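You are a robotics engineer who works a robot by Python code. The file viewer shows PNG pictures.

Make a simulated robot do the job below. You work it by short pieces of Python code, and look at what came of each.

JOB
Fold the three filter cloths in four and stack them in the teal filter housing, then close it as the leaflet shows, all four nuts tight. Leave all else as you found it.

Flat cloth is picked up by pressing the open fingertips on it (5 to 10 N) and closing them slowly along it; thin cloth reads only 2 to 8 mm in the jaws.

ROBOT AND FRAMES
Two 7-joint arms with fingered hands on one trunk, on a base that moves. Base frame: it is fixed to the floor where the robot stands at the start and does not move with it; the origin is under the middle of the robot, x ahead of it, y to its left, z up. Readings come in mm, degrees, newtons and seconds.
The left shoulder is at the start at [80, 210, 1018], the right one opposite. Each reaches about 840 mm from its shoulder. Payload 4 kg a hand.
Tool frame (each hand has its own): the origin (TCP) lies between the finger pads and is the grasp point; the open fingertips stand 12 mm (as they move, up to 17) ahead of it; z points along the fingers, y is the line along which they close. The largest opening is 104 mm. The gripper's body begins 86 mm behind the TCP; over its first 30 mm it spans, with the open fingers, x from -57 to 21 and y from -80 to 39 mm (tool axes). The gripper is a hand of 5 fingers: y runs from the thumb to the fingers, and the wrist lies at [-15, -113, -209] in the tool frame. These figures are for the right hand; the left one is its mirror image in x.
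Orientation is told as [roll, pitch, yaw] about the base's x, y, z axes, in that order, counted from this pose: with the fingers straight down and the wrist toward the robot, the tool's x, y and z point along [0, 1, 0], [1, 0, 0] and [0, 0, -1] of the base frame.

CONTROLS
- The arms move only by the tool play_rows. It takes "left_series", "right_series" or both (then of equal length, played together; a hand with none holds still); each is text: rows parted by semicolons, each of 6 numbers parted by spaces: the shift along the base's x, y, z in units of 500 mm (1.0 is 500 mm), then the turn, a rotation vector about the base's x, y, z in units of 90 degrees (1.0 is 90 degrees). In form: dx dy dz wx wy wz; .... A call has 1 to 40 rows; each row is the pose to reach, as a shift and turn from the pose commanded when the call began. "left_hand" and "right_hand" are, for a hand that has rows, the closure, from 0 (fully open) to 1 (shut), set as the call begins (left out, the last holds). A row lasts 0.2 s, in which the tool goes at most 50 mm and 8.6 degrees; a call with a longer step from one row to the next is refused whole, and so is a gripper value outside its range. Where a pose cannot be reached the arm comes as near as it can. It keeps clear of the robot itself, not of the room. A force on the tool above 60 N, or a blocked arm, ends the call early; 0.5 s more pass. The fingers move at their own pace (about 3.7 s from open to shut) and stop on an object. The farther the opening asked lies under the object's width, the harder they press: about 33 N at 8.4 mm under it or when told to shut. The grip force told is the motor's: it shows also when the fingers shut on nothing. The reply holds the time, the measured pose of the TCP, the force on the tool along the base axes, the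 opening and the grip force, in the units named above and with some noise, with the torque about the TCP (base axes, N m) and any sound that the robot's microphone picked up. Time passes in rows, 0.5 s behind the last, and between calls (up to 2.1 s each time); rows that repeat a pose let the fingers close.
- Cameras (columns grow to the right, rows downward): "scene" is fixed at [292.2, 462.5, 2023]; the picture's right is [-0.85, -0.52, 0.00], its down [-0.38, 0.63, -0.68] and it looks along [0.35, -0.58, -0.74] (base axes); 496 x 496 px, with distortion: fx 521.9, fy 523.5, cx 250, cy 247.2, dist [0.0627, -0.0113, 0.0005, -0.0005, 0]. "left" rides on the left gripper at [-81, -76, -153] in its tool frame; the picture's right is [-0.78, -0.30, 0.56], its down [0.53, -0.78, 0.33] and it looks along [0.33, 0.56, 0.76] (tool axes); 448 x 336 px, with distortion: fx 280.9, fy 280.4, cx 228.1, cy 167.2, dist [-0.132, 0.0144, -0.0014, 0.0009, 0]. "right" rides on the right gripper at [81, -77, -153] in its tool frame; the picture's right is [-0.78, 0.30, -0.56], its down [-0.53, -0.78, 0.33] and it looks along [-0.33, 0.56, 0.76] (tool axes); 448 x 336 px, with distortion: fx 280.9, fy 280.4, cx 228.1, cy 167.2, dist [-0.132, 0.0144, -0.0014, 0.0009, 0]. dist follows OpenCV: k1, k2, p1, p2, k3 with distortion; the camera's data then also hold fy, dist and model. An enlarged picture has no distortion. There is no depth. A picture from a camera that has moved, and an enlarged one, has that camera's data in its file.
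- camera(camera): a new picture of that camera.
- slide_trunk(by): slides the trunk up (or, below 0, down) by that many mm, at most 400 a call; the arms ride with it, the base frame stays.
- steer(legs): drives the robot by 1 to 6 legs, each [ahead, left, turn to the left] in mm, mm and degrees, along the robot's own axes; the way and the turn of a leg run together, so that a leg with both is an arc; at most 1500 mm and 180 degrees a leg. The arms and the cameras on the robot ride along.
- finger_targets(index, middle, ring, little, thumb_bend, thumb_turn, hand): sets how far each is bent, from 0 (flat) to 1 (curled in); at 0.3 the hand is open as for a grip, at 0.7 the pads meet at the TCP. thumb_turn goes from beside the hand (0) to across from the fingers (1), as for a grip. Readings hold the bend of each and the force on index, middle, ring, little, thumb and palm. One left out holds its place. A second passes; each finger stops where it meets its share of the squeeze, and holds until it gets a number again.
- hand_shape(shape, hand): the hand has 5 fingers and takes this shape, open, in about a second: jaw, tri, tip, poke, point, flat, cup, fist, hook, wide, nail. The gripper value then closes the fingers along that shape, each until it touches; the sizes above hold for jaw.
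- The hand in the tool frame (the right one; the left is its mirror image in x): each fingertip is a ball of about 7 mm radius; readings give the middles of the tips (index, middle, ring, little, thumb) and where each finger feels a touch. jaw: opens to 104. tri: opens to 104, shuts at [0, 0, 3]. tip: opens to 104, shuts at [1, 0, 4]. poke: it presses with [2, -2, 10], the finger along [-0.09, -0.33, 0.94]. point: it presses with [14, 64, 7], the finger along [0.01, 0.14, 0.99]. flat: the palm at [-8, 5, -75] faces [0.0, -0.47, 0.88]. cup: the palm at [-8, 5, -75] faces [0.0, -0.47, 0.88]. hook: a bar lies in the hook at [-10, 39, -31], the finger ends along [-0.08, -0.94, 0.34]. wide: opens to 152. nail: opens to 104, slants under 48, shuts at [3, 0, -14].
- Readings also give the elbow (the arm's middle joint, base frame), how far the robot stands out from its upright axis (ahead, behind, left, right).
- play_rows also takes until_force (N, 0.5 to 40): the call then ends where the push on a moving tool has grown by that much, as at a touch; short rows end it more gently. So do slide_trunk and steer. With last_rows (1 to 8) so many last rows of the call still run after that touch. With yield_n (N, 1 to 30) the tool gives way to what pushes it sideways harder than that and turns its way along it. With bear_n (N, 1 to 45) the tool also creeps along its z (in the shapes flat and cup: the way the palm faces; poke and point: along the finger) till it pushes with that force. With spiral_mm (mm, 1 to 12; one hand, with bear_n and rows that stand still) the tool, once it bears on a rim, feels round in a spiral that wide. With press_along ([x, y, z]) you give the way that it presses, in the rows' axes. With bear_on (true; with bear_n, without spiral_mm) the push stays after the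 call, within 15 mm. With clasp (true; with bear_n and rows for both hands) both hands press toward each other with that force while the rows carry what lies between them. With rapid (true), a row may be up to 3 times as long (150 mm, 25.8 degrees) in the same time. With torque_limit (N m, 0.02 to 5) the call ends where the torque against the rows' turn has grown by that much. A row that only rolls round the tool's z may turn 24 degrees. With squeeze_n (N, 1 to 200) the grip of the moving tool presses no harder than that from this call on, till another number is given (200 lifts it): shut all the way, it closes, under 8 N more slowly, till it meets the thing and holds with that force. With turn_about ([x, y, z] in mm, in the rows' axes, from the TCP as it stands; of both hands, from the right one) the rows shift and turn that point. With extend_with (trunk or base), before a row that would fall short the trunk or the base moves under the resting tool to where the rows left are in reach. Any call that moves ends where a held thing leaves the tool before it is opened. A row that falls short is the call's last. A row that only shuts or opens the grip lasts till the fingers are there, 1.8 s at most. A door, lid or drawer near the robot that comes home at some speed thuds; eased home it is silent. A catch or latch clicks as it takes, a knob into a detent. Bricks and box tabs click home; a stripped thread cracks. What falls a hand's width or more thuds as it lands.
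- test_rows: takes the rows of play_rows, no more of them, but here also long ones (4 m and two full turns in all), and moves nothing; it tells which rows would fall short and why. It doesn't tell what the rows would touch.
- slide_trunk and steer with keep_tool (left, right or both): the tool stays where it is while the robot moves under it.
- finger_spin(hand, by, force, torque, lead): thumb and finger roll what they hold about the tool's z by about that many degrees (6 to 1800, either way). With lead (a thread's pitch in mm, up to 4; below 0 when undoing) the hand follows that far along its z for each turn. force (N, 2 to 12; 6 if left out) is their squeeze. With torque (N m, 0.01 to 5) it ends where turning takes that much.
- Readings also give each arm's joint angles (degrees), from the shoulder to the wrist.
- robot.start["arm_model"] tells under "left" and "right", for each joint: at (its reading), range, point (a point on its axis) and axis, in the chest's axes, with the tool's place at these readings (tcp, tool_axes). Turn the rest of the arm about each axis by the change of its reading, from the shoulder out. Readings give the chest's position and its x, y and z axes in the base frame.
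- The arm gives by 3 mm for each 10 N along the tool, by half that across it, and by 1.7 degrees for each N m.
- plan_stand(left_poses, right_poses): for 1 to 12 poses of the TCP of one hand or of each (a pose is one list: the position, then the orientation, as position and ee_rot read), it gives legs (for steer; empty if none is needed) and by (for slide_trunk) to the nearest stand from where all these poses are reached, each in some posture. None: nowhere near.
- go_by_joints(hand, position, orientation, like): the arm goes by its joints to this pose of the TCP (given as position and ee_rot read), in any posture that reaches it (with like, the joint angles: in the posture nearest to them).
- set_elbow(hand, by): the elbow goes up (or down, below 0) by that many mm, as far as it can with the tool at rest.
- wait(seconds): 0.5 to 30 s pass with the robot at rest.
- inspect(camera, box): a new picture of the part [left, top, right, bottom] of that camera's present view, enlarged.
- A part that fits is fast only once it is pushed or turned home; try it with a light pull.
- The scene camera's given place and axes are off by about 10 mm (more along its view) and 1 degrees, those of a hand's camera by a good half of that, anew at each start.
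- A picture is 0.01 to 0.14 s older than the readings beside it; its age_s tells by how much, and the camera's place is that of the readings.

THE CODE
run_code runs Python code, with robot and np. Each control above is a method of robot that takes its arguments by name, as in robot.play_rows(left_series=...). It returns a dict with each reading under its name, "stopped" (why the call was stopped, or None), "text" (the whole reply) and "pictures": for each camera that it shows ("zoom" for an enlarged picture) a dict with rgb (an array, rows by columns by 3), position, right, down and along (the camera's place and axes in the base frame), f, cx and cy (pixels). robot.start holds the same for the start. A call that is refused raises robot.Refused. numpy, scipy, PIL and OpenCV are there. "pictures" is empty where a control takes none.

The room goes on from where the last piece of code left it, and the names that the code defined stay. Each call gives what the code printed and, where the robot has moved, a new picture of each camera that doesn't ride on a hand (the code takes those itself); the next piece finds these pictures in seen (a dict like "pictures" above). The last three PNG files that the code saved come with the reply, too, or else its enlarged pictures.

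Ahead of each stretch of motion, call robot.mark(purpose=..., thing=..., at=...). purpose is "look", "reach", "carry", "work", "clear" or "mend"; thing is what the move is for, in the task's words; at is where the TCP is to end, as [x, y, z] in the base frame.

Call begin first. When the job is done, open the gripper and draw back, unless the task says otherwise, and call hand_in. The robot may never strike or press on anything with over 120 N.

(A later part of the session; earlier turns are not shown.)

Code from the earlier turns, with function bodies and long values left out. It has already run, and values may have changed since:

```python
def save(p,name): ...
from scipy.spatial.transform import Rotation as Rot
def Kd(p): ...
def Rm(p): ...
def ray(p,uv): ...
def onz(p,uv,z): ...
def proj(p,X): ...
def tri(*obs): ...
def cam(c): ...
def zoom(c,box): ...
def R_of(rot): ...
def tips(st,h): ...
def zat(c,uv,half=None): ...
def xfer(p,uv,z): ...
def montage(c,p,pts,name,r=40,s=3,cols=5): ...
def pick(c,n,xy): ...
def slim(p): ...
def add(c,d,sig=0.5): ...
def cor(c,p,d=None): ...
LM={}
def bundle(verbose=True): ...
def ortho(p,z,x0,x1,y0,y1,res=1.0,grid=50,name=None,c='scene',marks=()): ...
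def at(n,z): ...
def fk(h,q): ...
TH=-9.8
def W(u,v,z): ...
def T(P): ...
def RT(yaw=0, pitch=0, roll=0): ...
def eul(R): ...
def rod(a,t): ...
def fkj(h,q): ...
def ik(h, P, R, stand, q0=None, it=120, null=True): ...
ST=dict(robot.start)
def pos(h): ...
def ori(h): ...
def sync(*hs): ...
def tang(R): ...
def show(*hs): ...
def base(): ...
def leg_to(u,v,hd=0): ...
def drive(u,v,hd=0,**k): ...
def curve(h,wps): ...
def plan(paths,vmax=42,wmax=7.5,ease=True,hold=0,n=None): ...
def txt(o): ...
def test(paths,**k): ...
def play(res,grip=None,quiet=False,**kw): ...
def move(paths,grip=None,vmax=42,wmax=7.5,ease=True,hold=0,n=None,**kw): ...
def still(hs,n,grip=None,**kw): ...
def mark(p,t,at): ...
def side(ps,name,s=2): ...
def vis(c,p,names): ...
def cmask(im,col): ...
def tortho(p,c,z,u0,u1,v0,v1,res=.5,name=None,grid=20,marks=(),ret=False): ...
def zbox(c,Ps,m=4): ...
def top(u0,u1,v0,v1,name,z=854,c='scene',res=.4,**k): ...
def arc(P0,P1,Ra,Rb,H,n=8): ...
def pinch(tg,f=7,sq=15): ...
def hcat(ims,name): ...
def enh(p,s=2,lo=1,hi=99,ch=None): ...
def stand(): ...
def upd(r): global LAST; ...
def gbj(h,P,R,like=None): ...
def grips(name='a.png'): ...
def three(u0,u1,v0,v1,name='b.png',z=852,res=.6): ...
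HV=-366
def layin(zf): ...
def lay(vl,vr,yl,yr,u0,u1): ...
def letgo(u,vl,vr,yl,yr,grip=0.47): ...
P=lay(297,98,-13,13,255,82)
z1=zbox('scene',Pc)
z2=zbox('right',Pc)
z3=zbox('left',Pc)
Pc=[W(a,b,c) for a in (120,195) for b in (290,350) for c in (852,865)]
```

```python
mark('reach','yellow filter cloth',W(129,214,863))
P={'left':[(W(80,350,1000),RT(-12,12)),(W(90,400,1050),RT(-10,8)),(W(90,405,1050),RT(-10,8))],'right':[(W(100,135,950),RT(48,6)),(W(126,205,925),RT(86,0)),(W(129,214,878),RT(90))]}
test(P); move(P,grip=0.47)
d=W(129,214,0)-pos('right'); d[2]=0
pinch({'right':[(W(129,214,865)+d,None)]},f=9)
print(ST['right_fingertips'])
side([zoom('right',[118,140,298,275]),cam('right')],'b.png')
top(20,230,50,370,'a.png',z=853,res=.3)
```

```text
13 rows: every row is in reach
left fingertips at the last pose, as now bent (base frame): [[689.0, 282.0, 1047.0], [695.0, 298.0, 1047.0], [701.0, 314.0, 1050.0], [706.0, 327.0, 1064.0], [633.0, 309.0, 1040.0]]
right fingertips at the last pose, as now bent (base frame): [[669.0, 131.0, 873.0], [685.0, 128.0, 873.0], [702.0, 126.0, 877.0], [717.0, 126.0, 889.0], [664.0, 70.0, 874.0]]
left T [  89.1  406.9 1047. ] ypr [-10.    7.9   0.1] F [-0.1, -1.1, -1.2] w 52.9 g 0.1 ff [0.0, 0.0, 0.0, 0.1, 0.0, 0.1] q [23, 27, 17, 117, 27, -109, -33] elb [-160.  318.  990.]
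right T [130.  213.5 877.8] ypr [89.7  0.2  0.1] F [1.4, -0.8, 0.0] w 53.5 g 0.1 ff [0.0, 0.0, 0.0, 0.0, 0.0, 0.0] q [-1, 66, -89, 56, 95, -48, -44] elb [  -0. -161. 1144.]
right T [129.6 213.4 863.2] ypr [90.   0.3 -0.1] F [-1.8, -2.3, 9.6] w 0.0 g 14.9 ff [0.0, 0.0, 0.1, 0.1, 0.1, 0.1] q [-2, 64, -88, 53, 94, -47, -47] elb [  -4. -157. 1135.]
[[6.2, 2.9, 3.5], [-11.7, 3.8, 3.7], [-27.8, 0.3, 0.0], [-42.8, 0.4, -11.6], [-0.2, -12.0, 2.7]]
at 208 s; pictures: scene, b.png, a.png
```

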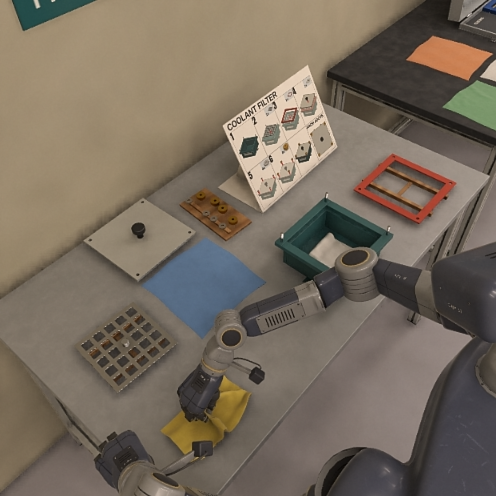

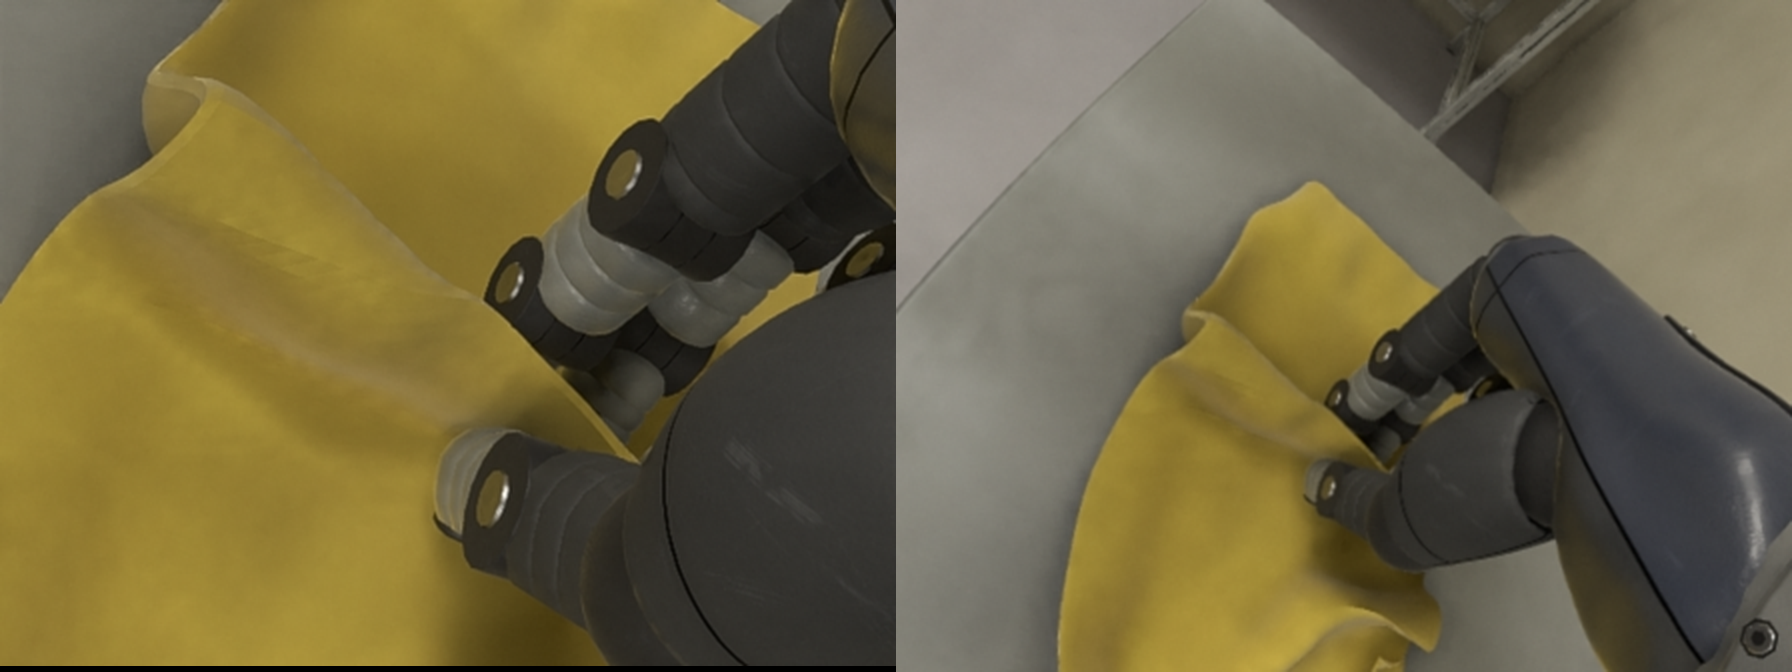

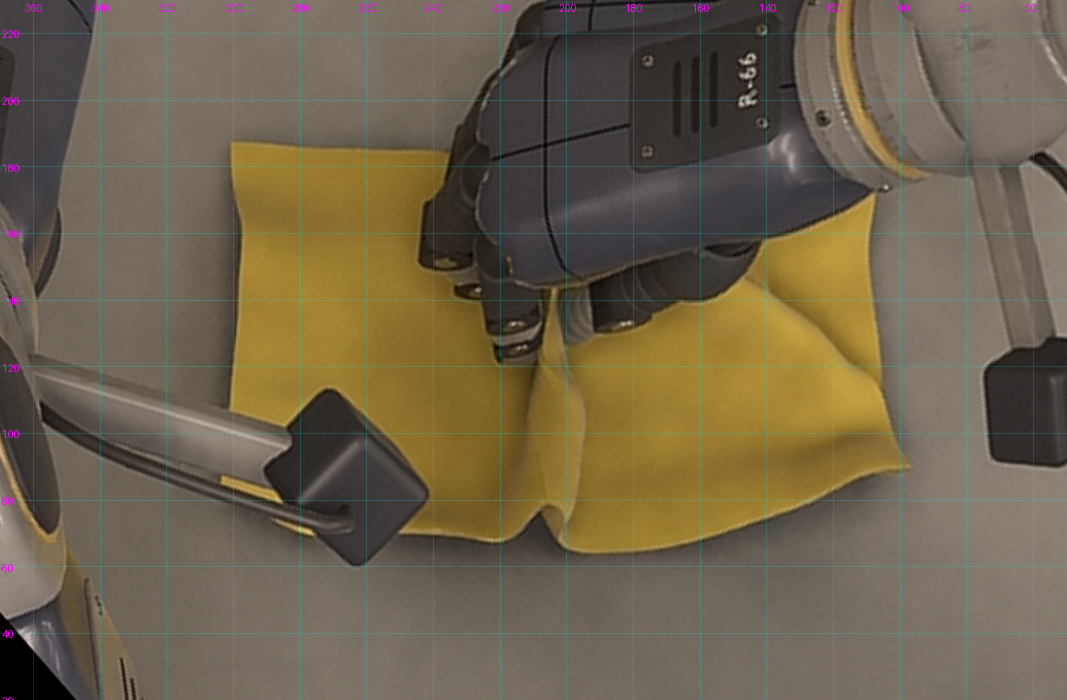

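```python
mark('work','yellow filter cloth',W(129,205,1005))
move({'right':[(W(129,213,960),None),(W(127,195,1005),RT(88))]},vmax=20)
z2=zbox('scene',[W(a,b,c) for a in (50,200) for b in (120,280) for c in (850,1020)]); hcat([enh(z2,1.4),enh(cam('right'),2)],'b.png')
if ST['right_grasp_force']>10:
    CARRY={'right':[(W(120,40,1040),RT(78,2)),(W(100,-130,1095),RT(60,4)),(W(70,-262,1120),RT(30,6)),(W(45,-355,1090),RT(4,6)),(W(48,HV,1042),RT(0,5))]}
    test({'right':CARRY['right']+layin(888)},vmax=35)
    mark('carry','yellow filter cloth',W(219,HV,888))
    move(CARRY,vmax=35)
    z2=zbox('scene',[W(a,b,c) for a in (0,300) for b in (-480,-250) for c in (850,1050)]); hcat([enh(z2,1.5),enh(cam('right'),2)],'a.png')
```

```text
right T [ 126.3  195.2 1004.5] ypr [88.1 -0.1  0.2] F [-0.8, -2.1, 0.9] w 0.0 g 15.4 ff [0.0, 0.0, 0.0, 0.0, 0.0, 0.0] q [6, 79, -85, 70, 95, -58, -30] elb [  16. -195. 1205.]
28 rows: every row is in reach
right fingertips at the last pose, as now bent (base frame): [[662.0, -478.0, 882.0], [659.0, -496.0, 882.0], [653.0, -512.0, 887.0], [653.0, -527.0, 899.0], [646.0, -483.0, 885.0]]
right T [  47.1 -367.7 1041.1] ypr [-0.1  5.  -0. ] F [-0.1, -0.4, 0.6] w 0.0 g 15.1 ff [0.0, 0.1, 0.0, 0.1, 0.0, 0.0] q [107, 70, -82, 111, 73, -62, 1] elb [-375. -405. 1162.]
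at 216 s; pictures: scene, b.png, a.png
```

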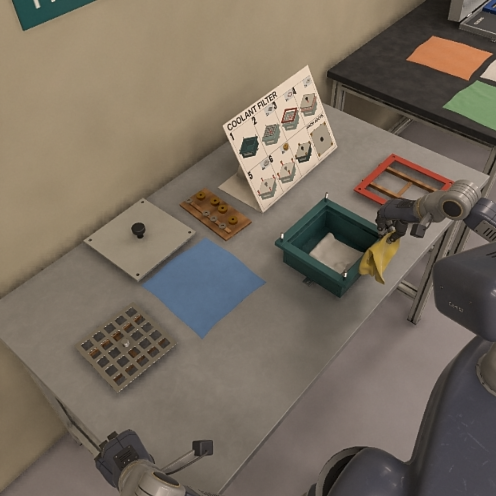

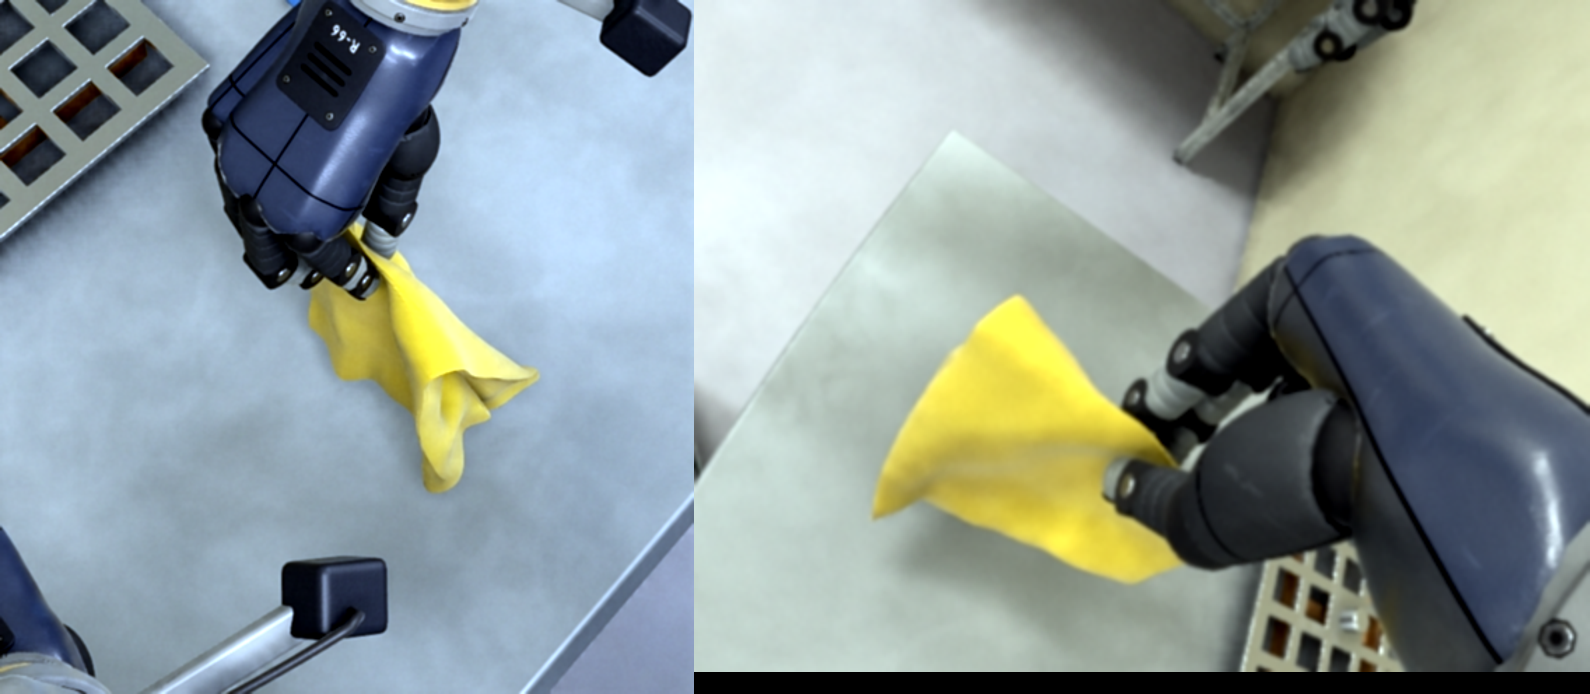

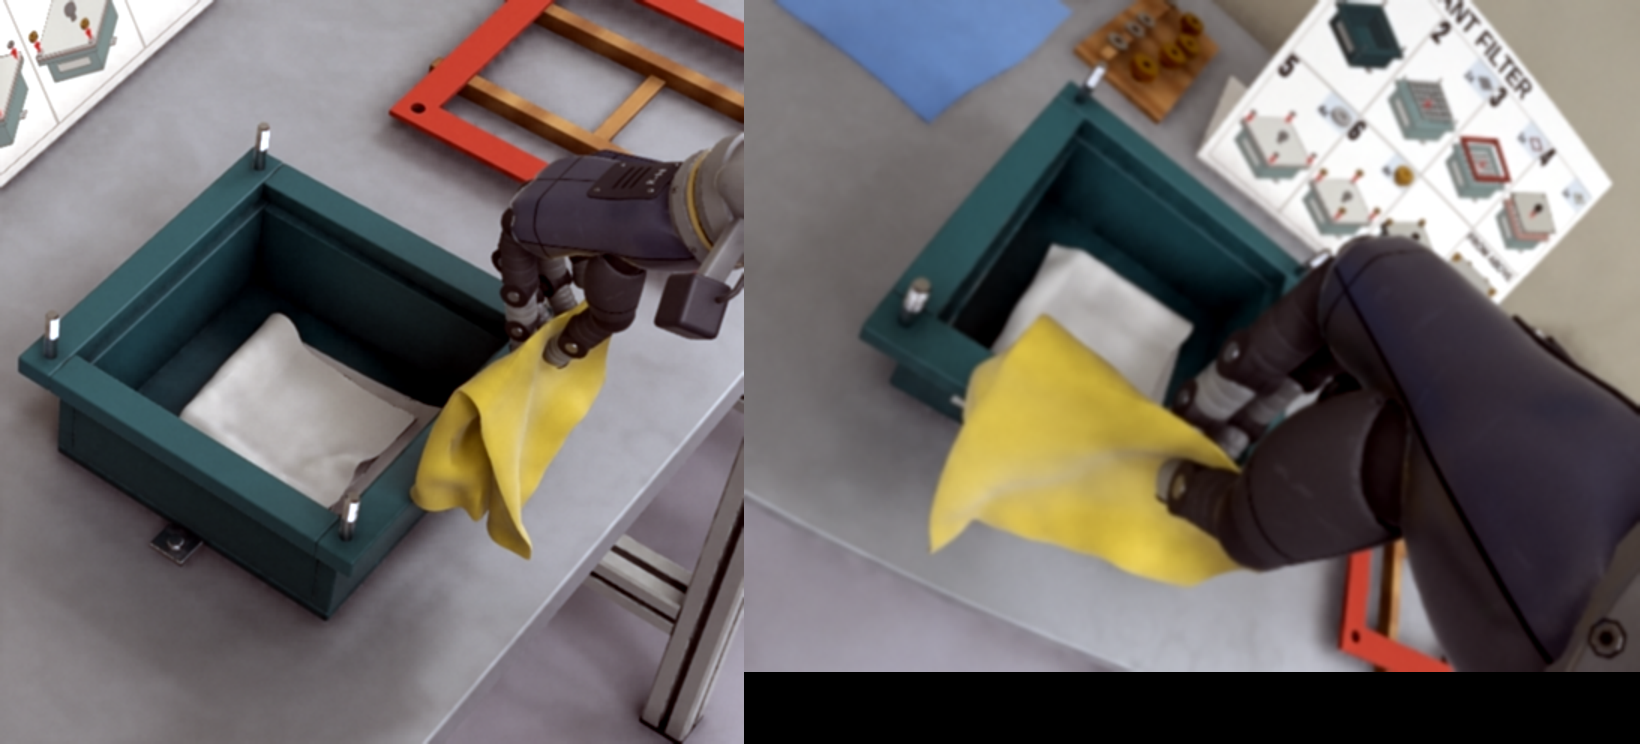

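```python
def layin(zf,v=HV):
    return [(W(50,v,1018),RT(0,4)),(W(95,v,985),RT(0,3)),(W(140,v,950),RT(0,0)),(W(185,v,(905+zf+25)/2+2),RT(0,-3)),(W(219,v,zf),RT(0,-5))]
move({'right':layin(889,-370)},vmax=17)
z2=zbox('scene',[W(a,b,c) for a in (60,300) for b in (-480,-250) for c in (850,980)]); hcat([enh(z2,1.7),enh(cam('right'),2)],'a.png')
```

```text
right T [ 218.  -369.5  887.7] ypr [-0.2 -4.8 -0.1] F [-3.1, -3.1, 0.6] w 0.0 g 14.9 ff [0.0, 0.1, 0.1, 0.0, 0.1, 0.0] q [65, 64, -85, 64, 65, -51, -1] elb [-180. -396. 1134.]
at 221 s; pictures: scene, a.png
```

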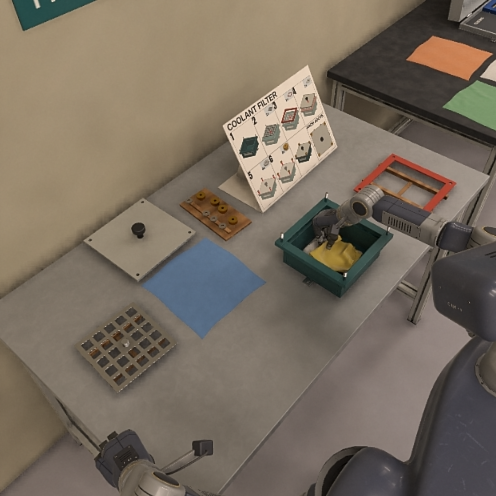

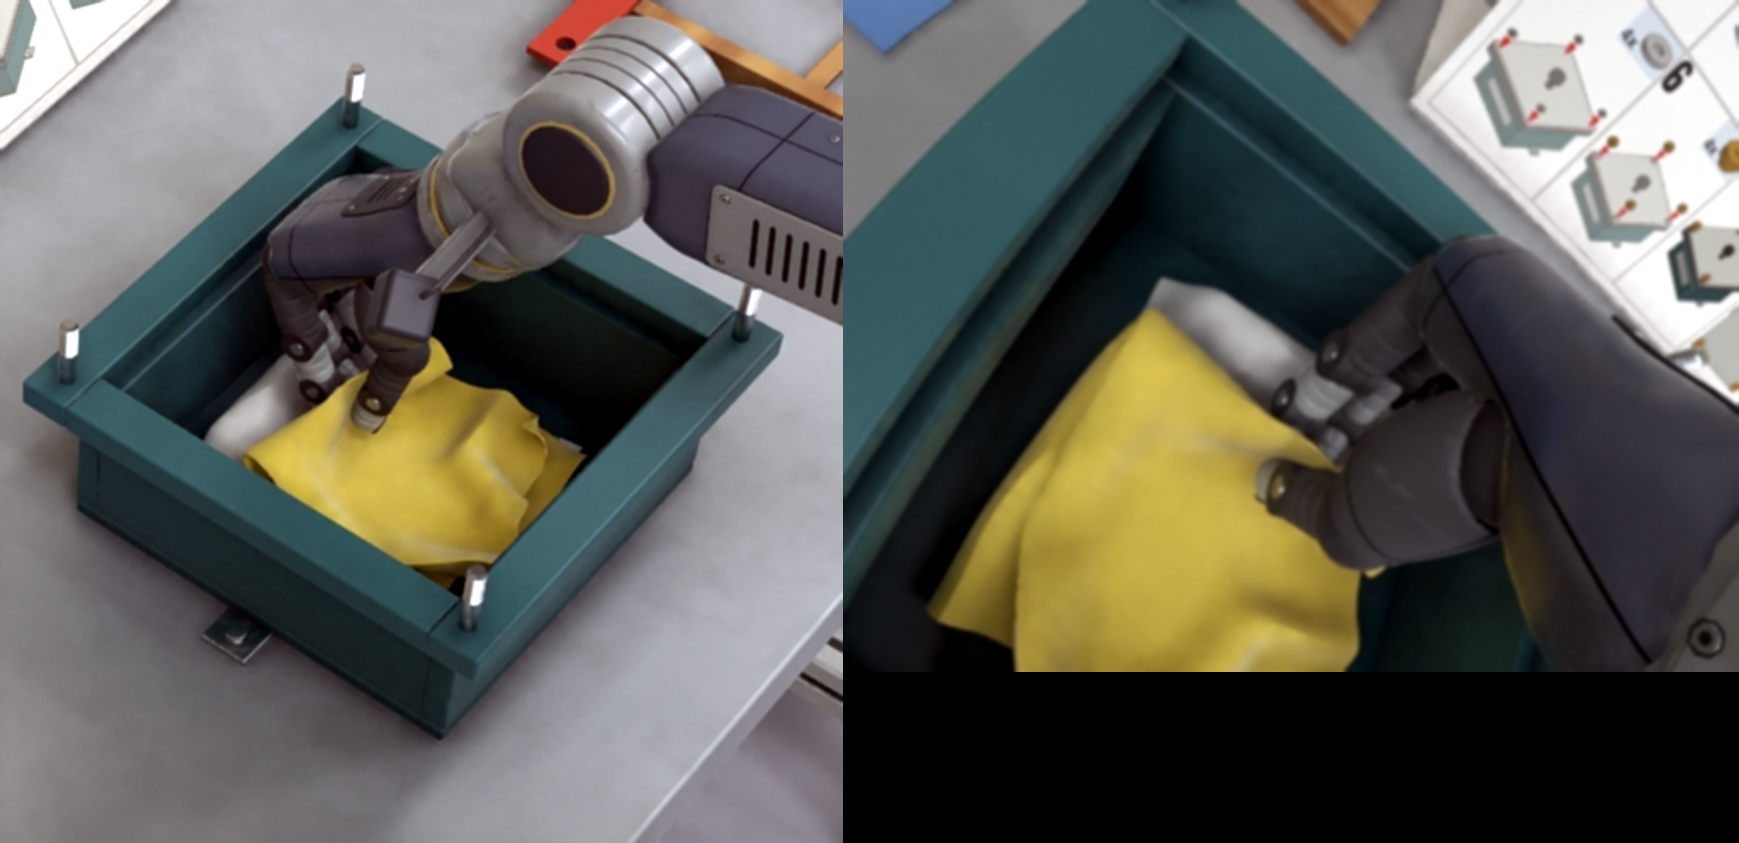

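```python
mark('clear','yellow filter cloth',W(190,-345,1040))
move({'right':[(W(220,-370,890),None),(W(222,-370,900),RT(0,0)),(W(222,-370,925),RT(0,2))]},grip=0.78,vmax=9,quiet=True)
move({'right':[(W(215,-368,975),RT(3,3)),(W(180,-350,1045),RT(15,3))]},vmax=35)
z2=zbox('scene',[W(a,b,c) for a in (90,290) for b in (-470,-260) for c in (860,950)]); hcat([enh(z2,1.7),enh(cam('right'),2)],'a.png')
pr=zbox('right',[W(a,b,870) for a in (90,285) for b in (-465,-265)]); hcat([tortho(pr,'right',872,80,300,-475,-255,.3),tortho(z2,'scene',872,80,300,-475,-255,.3)],'b.png')
```

```text
right T [ 179.  -349.8 1044. ] ypr [15.   3.2 -0. ] F [-0.8, -2.1, -1.3] w 22.6 g 0.0 ff [0.0, 0.1, 0.0, 0.0, 0.0, 0.0] q [77, 74, -76, 84, 82, -62, -14] elb [-232. -427. 1181.]
at 224 s; pictures: scene, a.png, b.png
```

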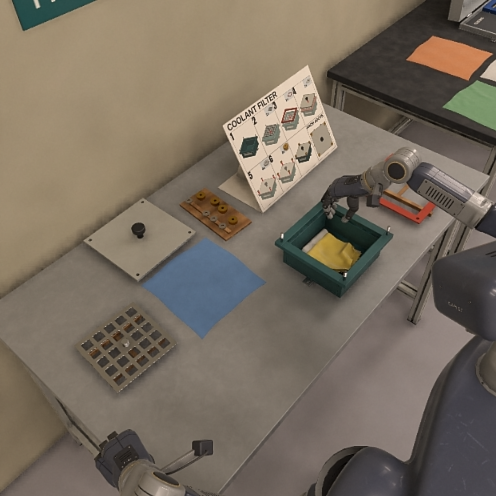

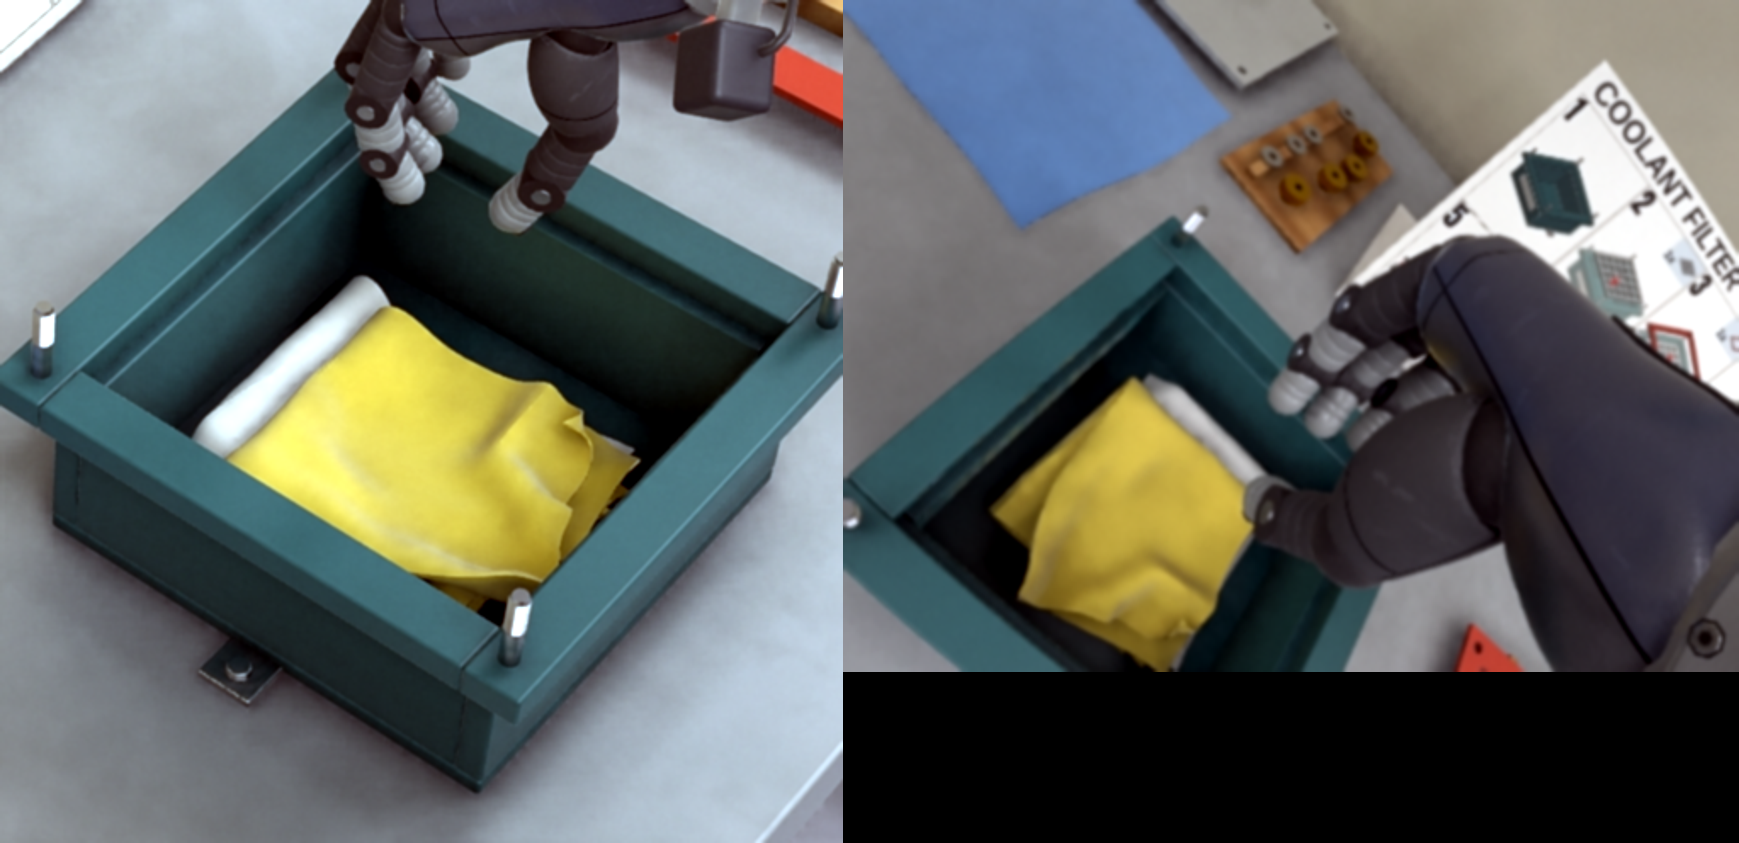

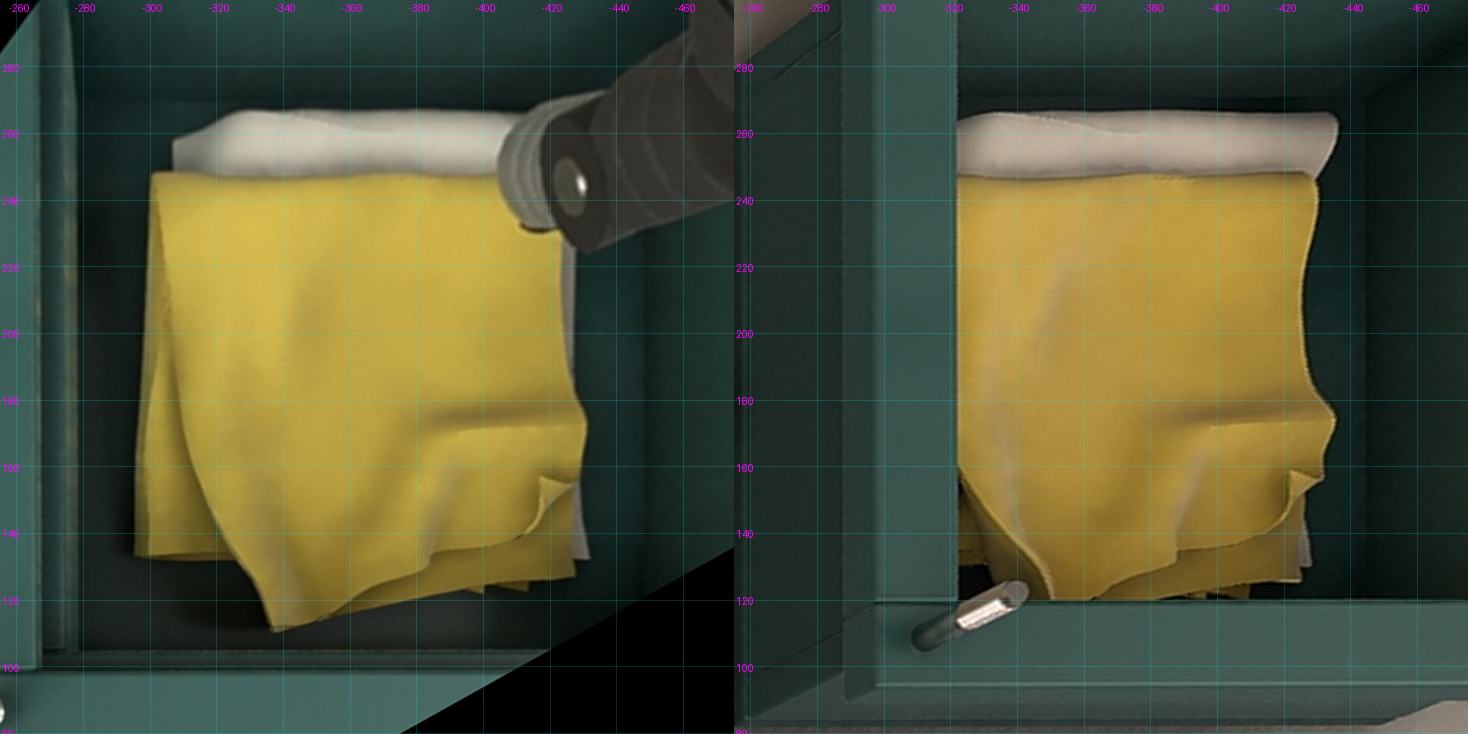

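```python
top(250,560,-220,100,'a.png',z=852.5)
for h,u,v,z,yaw,pit in [('left',409,40,865,-15,0),('right',402,-160,865,11,0),('left',410,40,1003,-13,8),('left',240,40,873,-13,25),('right',240,-160,873,13,25),('left',290,-60,865,-90,0),('left',188,-225,1040,-90,5),('left',188,-397,900,-90,-5),('left',412,212,880,0,0),('left',188,-366,940,-90,0)]:
    print(h,u,v,ik(h,W(u,v,z),RT(yaw,pit),(-230,-105,0,1267)))
mark('reach','blue filter cloth',W(402,-160,876))
drive(-230,-105,0); show()
```

```text
left 409 40 (array([  5.,  37., -15.,  62.,  14., -61.,  -8.]), np.float64(0.0), 54, array([  12.,  127., 1015.]))
right 402 -160 (array([ -7.,  38., -15.,  60.,   3., -60.,  10.]), np.float64(0.0), 55, array([  16., -298., 1019.]))
left 410 40 (array([  9.,  42., -18.,  80.,  15., -74.,  -1.]), np.float64(0.0), 41, array([  30.,  142., 1030.]))
left 240 40 (array([  0., -14.,  -2., 106.,  18., -33., -21.]), np.float64(0.0), 41, array([-241.,  107.,  980.]))
right 240 -160 (array([ -0., -10., -21., 103., -16., -32.,  14.]), np.float64(0.0), 44, array([-223., -321.,  976.]))
left 290 -60 (array([ 16.,  43., -44.,  60.,  63., -80., -70.]), np.float64(0.0), 35, array([  31.,  172., 1037.]))
left 188 -225 (array([  6.,  58., -58.,  87.,  71., -77., -25.]), np.float64(0.0), 38, array([  94.,  150., 1100.]))
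left 188 -397 (array([-42.,  59., -25.,  34.,  41., -65., -39.]), np.float64(0.0), 32, array([  39.,  -51., 1097.]))
left 412 212 (array([ 19.,  39.,  -8.,  60.,  13., -63., -14.]), np.float64(0.0), 52, array([  12.,  166., 1022.]))
left 188 -366 (array([-30.,  54., -36.,  53.,  49., -69., -34.]), np.float64(0.0), 46, array([  57.,    0., 1078.]))
base (array([-228.6, -104.9]), -0.2, 1266.5)
left T [ 212.4  235.7 1047.7] ypr [-9.8  7.9  0.2] F [-0.6, -0.8, -0.2] w 52.9 g 0.2 ff [0.0, 0.1, 0.0, 0.0, 0.0, 0.0] q [23, 27, 17, 117, 27, -109, -33] elb [-36. 148. 990.]
right T [ 304.7 -519.1 1043.7] ypr [15.2  3.1  0. ] F [-1.0, -0.5, 0.6] w 22.6 g 0.1 ff [0.0, 0.1, 0.0, 0.0, 0.1, 0.1] q [77, 74, -76, 84, 82, -62, -14] elb [-106. -598. 1181.]
at 226 s; pictures: scene, a.png
```

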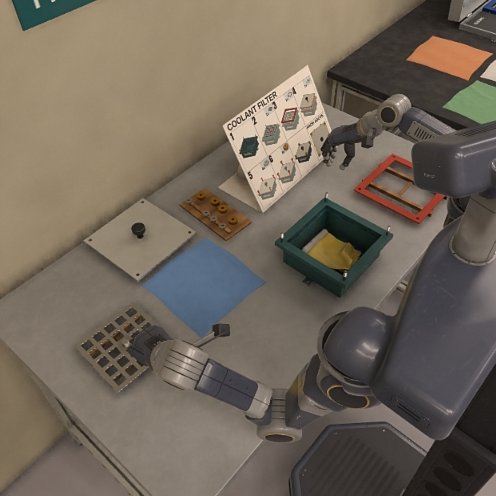

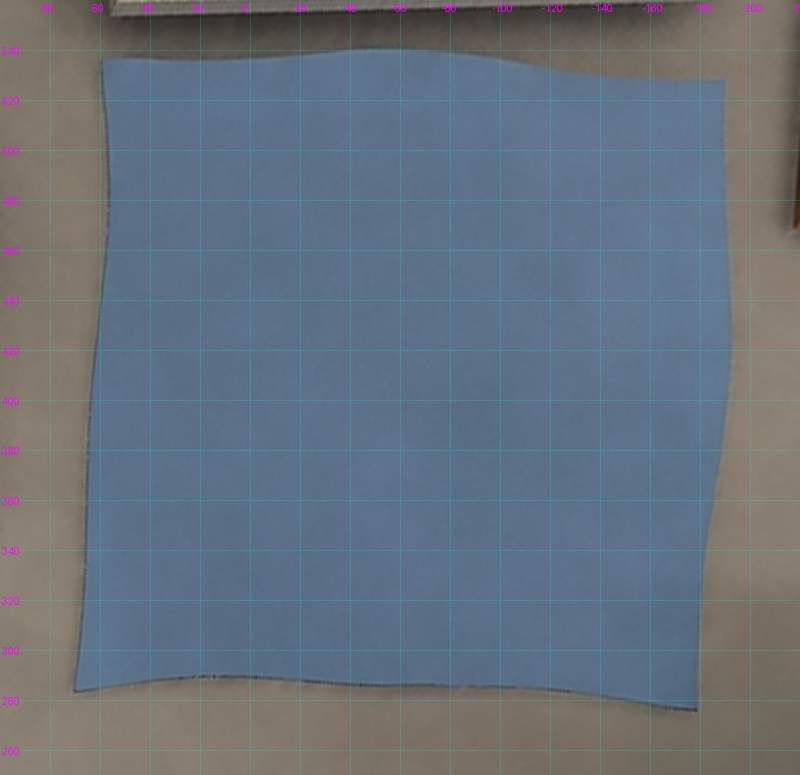

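```python
def arm_pts(h):
    s=stand(); C=np.array(ST['chest position'],float); Rc=Rot.from_euler('z',TH+s[2],degrees=True).as_matrix()
    return np.array([T(Rc@p+C) for p in fkj(h,ST[h+'_joint angles'])[2]])
def stud_clear(h):
    p=arm_pts(h); a,b=p[3],p[5]; out=[]
    for k in ('nl','fl','nr','fr'):
        s=T(LM['s_'+k]); t=np.clip((s-a)@(b-a)/((b-a)@(b-a)),0,1); out.append(round(np.linalg.norm(a+t*(b-a)-s)))
    return out
P={'left':[(W(330,130,1020),RT(-12,5)),(W(405,45,935),RT(-15,1)),(W(411.5,38,876),RT(-15))],'right':[(W(350,-300,1050),RT(13,3)),(W(399,-172,950),RT(11,0)),(W(403,-166,876),RT(11))]}
test(P); move(P,grip=0.53)
print(stud_clear('right'))
side([cam('left'),cam('right')],'b.png')
```

```text
13 rows: every row is in reach
left fingertips at the last pose, as now bent (base frame): [[946.0, -138.0, 871.0], [953.0, -123.0, 871.0], [961.0, -108.0, 874.0], [969.0, -95.0, 887.0], [886.0, -104.0, 872.0]]
right fingertips at the last pose, as now bent (base frame): [[892.0, -313.0, 872.0], [893.0, -330.0, 872.0], [894.0, -347.0, 876.0], [896.0, -361.0, 888.0], [855.0, -319.0, 873.0]]
left T [411.   39.  875.2] ypr [-15.  -0.   0.] F [0.4, -1.6, 0.8] w 48.8 g 0.0 ff [0.0, 0.1, 0.0, 0.0, 0.0, 0.0] q [-3, 36, 1, 65, 8, -64, -13] elb [  11.   98. 1011.]
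right T [ 402.9 -165.3  876.7] ypr [11.1 -0.1 -0.2] F [-0.8, -3.3, 1.1] w 48.4 g 0.0 ff [0.0, 0.0, 0.0, 0.0, 0.1, 0.0] q [20, 65, -90, 64, 40, -50, 46] elb [  98. -426. 1138.]
[185, 126, 170, 228]
at 229 s; pictures: scene, b.png
```

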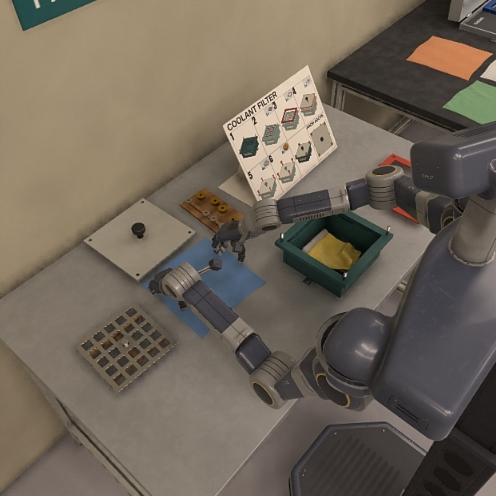

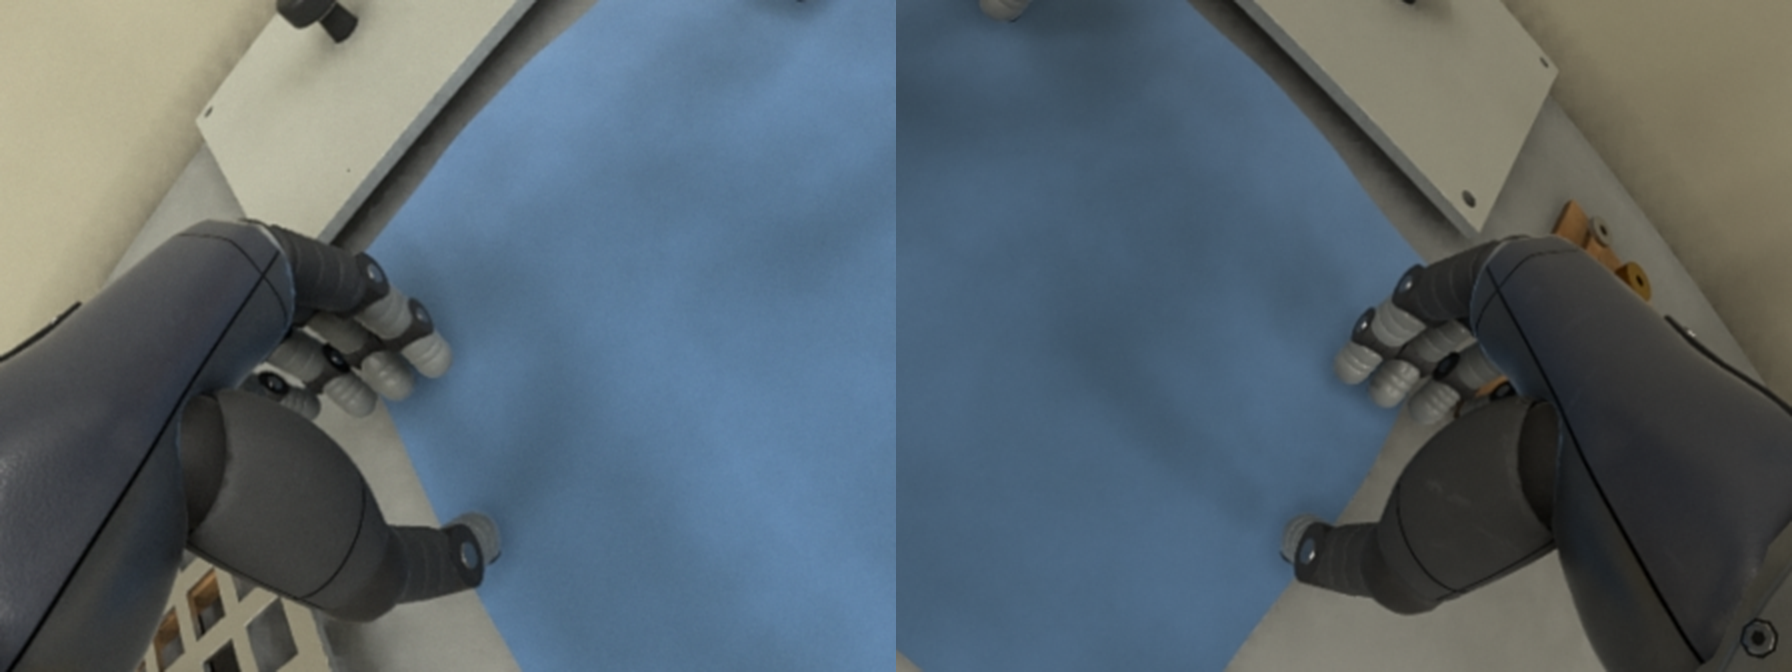

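```python
pinch({'left':[(W(412,37,864),None)],'right':[(W(403,-165,864),None)]},f=8)
print(ST['left_fingertips'],ST['right_fingertips'])
grips(); three(250,560,-230,100,'b.png')
```

```text
left T [411.8  35.5 862.3] ypr [-15.1   0.5  -0.1] F [-1.6, -3.3, 8.3] w 0.0 g 15.3 ff [0.0, 0.0, 0.0, 0.1, 0.1, 0.0] q [-4, 36, 0, 62, 8, -61, -13] elb [   9.   97. 1010.]
right T [ 402.6 -162.3  863.2] ypr [11.2  0.1  0. ] F [0.8, 0.2, 8.9] w 0.0 g 15.4 ff [0.0, 0.1, 0.0, 0.0, 0.0, 0.0] q [19, 63, -90, 61, 39, -48, 46] elb [  96. -419. 1130.]
[[-3.3, 5.9, 5.3], [11.2, 4.4, 3.9], [27.6, -0.2, -0.1], [43.1, 1.4, -11.8], [0.6, -6.8, 4.4]] [[9.4, 4.4, 4.5], [-11.1, 4.9, 4.5], [-28.7, 0.3, 1.6], [-42.8, 1.8, -11.9], [0.7, -8.8, 3.4]]
at 234 s; pictures: scene, a.png, b.png
```

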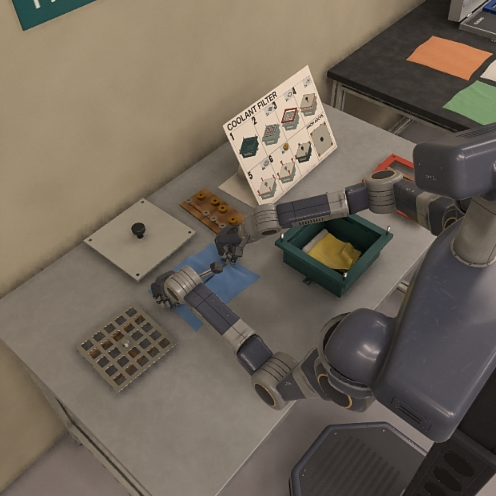

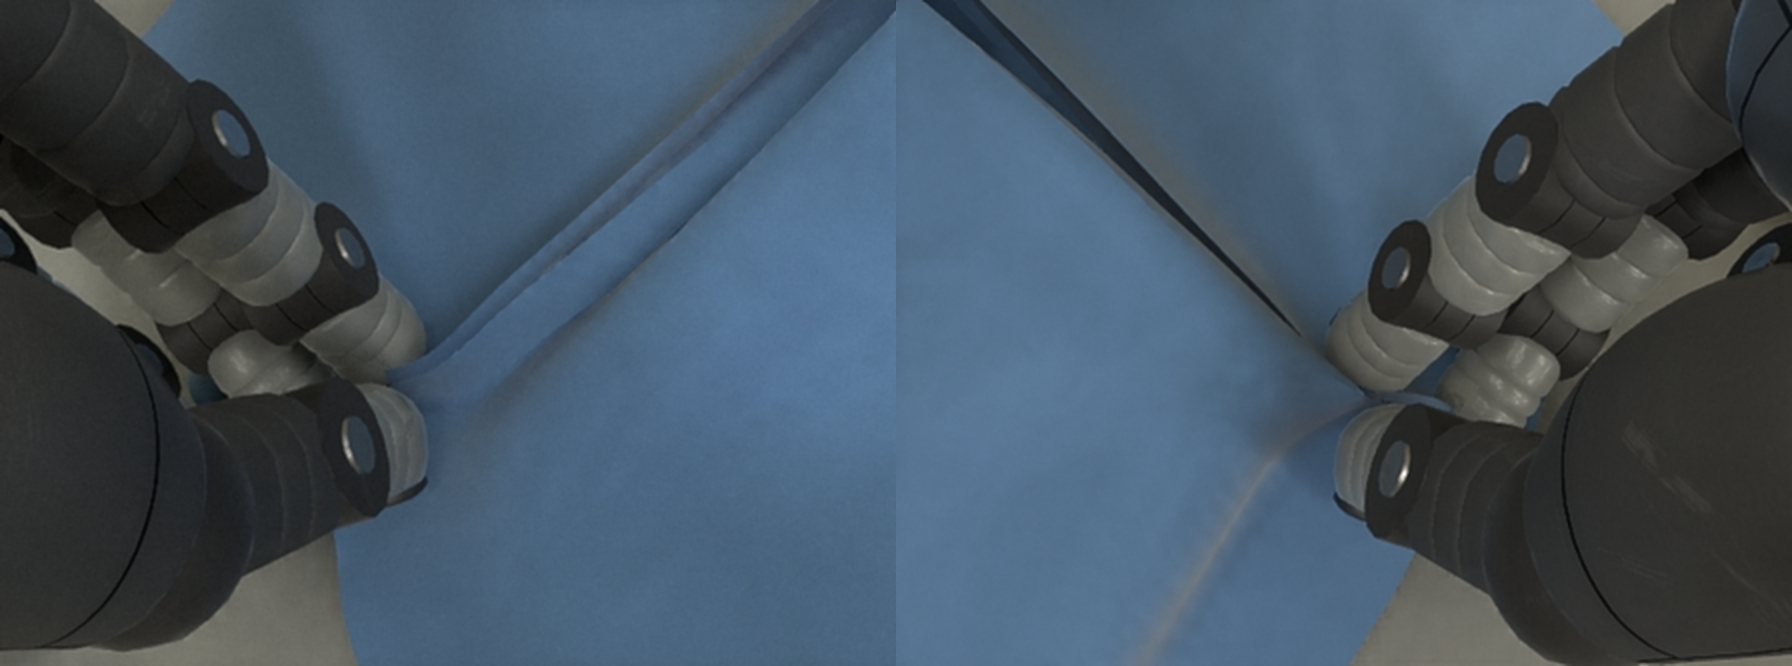

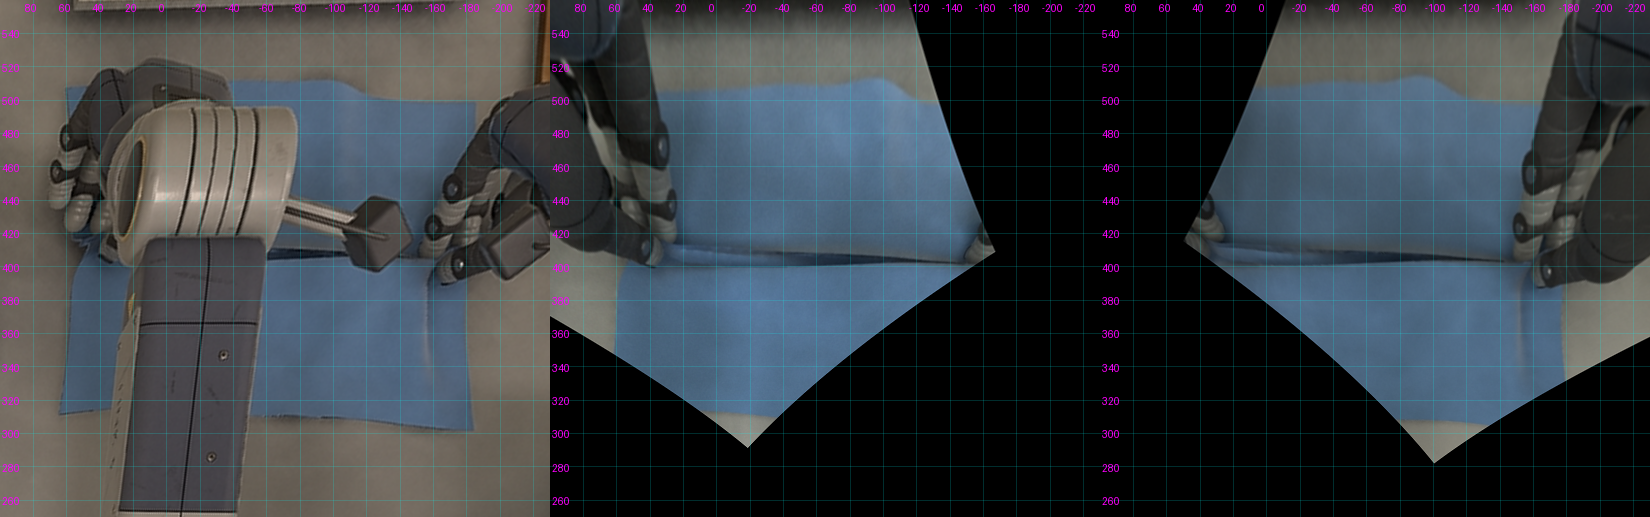

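```python
mark('work','blue filter cloth',W(410,-132,1003))
move({'left':[(W(411,35,905),RT(-15,1))],'right':[(W(404,-162,905),RT(11,1))]},vmax=16)
side([cam('left'),cam('right')],'a.png')
if min(ST['left_grasp_force'],ST['right_grasp_force'])>10:
    move({'left':[(W(411,42,965),RT(-14,4)),(W(412,63,1003),RT(-13,8))],'right':[(W(407,-155,965),RT(12,4)),(W(412,-134,1003),RT(13,8))]},vmax=18)
    side([cam('left'),cam('right')],'b.png')
    z2=zbox('scene',[W(a,b,c) for a in (350,470) for b in (-180,110) for c in (850,1000)]); enh(z2,1.7).save('c.png')
print(stud_clear('right'))
```

```text
left T [410.3  36.1 901.4] ypr [-15.1   0.7  -0.1] F [0.5, -3.1, -1.2] w 0.0 g 15.2 ff [0.1, 0.1, 0.1, 0.1, 0.0, 0.0] q [-4, 37, 0, 68, 8, -68, -12] elb [  15.   97. 1013.]
right T [ 404.3 -162.7  903.2] ypr [11.   1.   0.1] F [0.1, 0.5, -0.8] w 0.0 g 15.0 ff [0.0, 0.0, 0.1, 0.0, 0.0, 0.1] q [21, 66, -88, 67, 40, -53, 46] elb [  98. -430. 1142.]
left T [412.   64.6 999.5] ypr [-12.8   7.9  -0.1] F [-0.7, -3.9, -1.4] w 0.0 g 15.2 ff [0.0, 0.0, 0.0, 0.0, 0.0, 0.0] q [-1, 40, 2, 82, 9, -77, -12] elb [  27.  104. 1021.]
right T [ 411.8 -134.8 1001.3] ypr [12.9  8.   0.1] F [-0.2, 0.5, 0.3] w 0.0 g 14.5 ff [0.0, 0.0, 0.0, 0.1, 0.0, 0.0] q [21, 74, -84, 76, 40, -59, 50] elb [ 111. -434. 1178.]
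[240, 224, 209, 268]
at 238 s; pictures: scene, a.png, b.png, c.png
```

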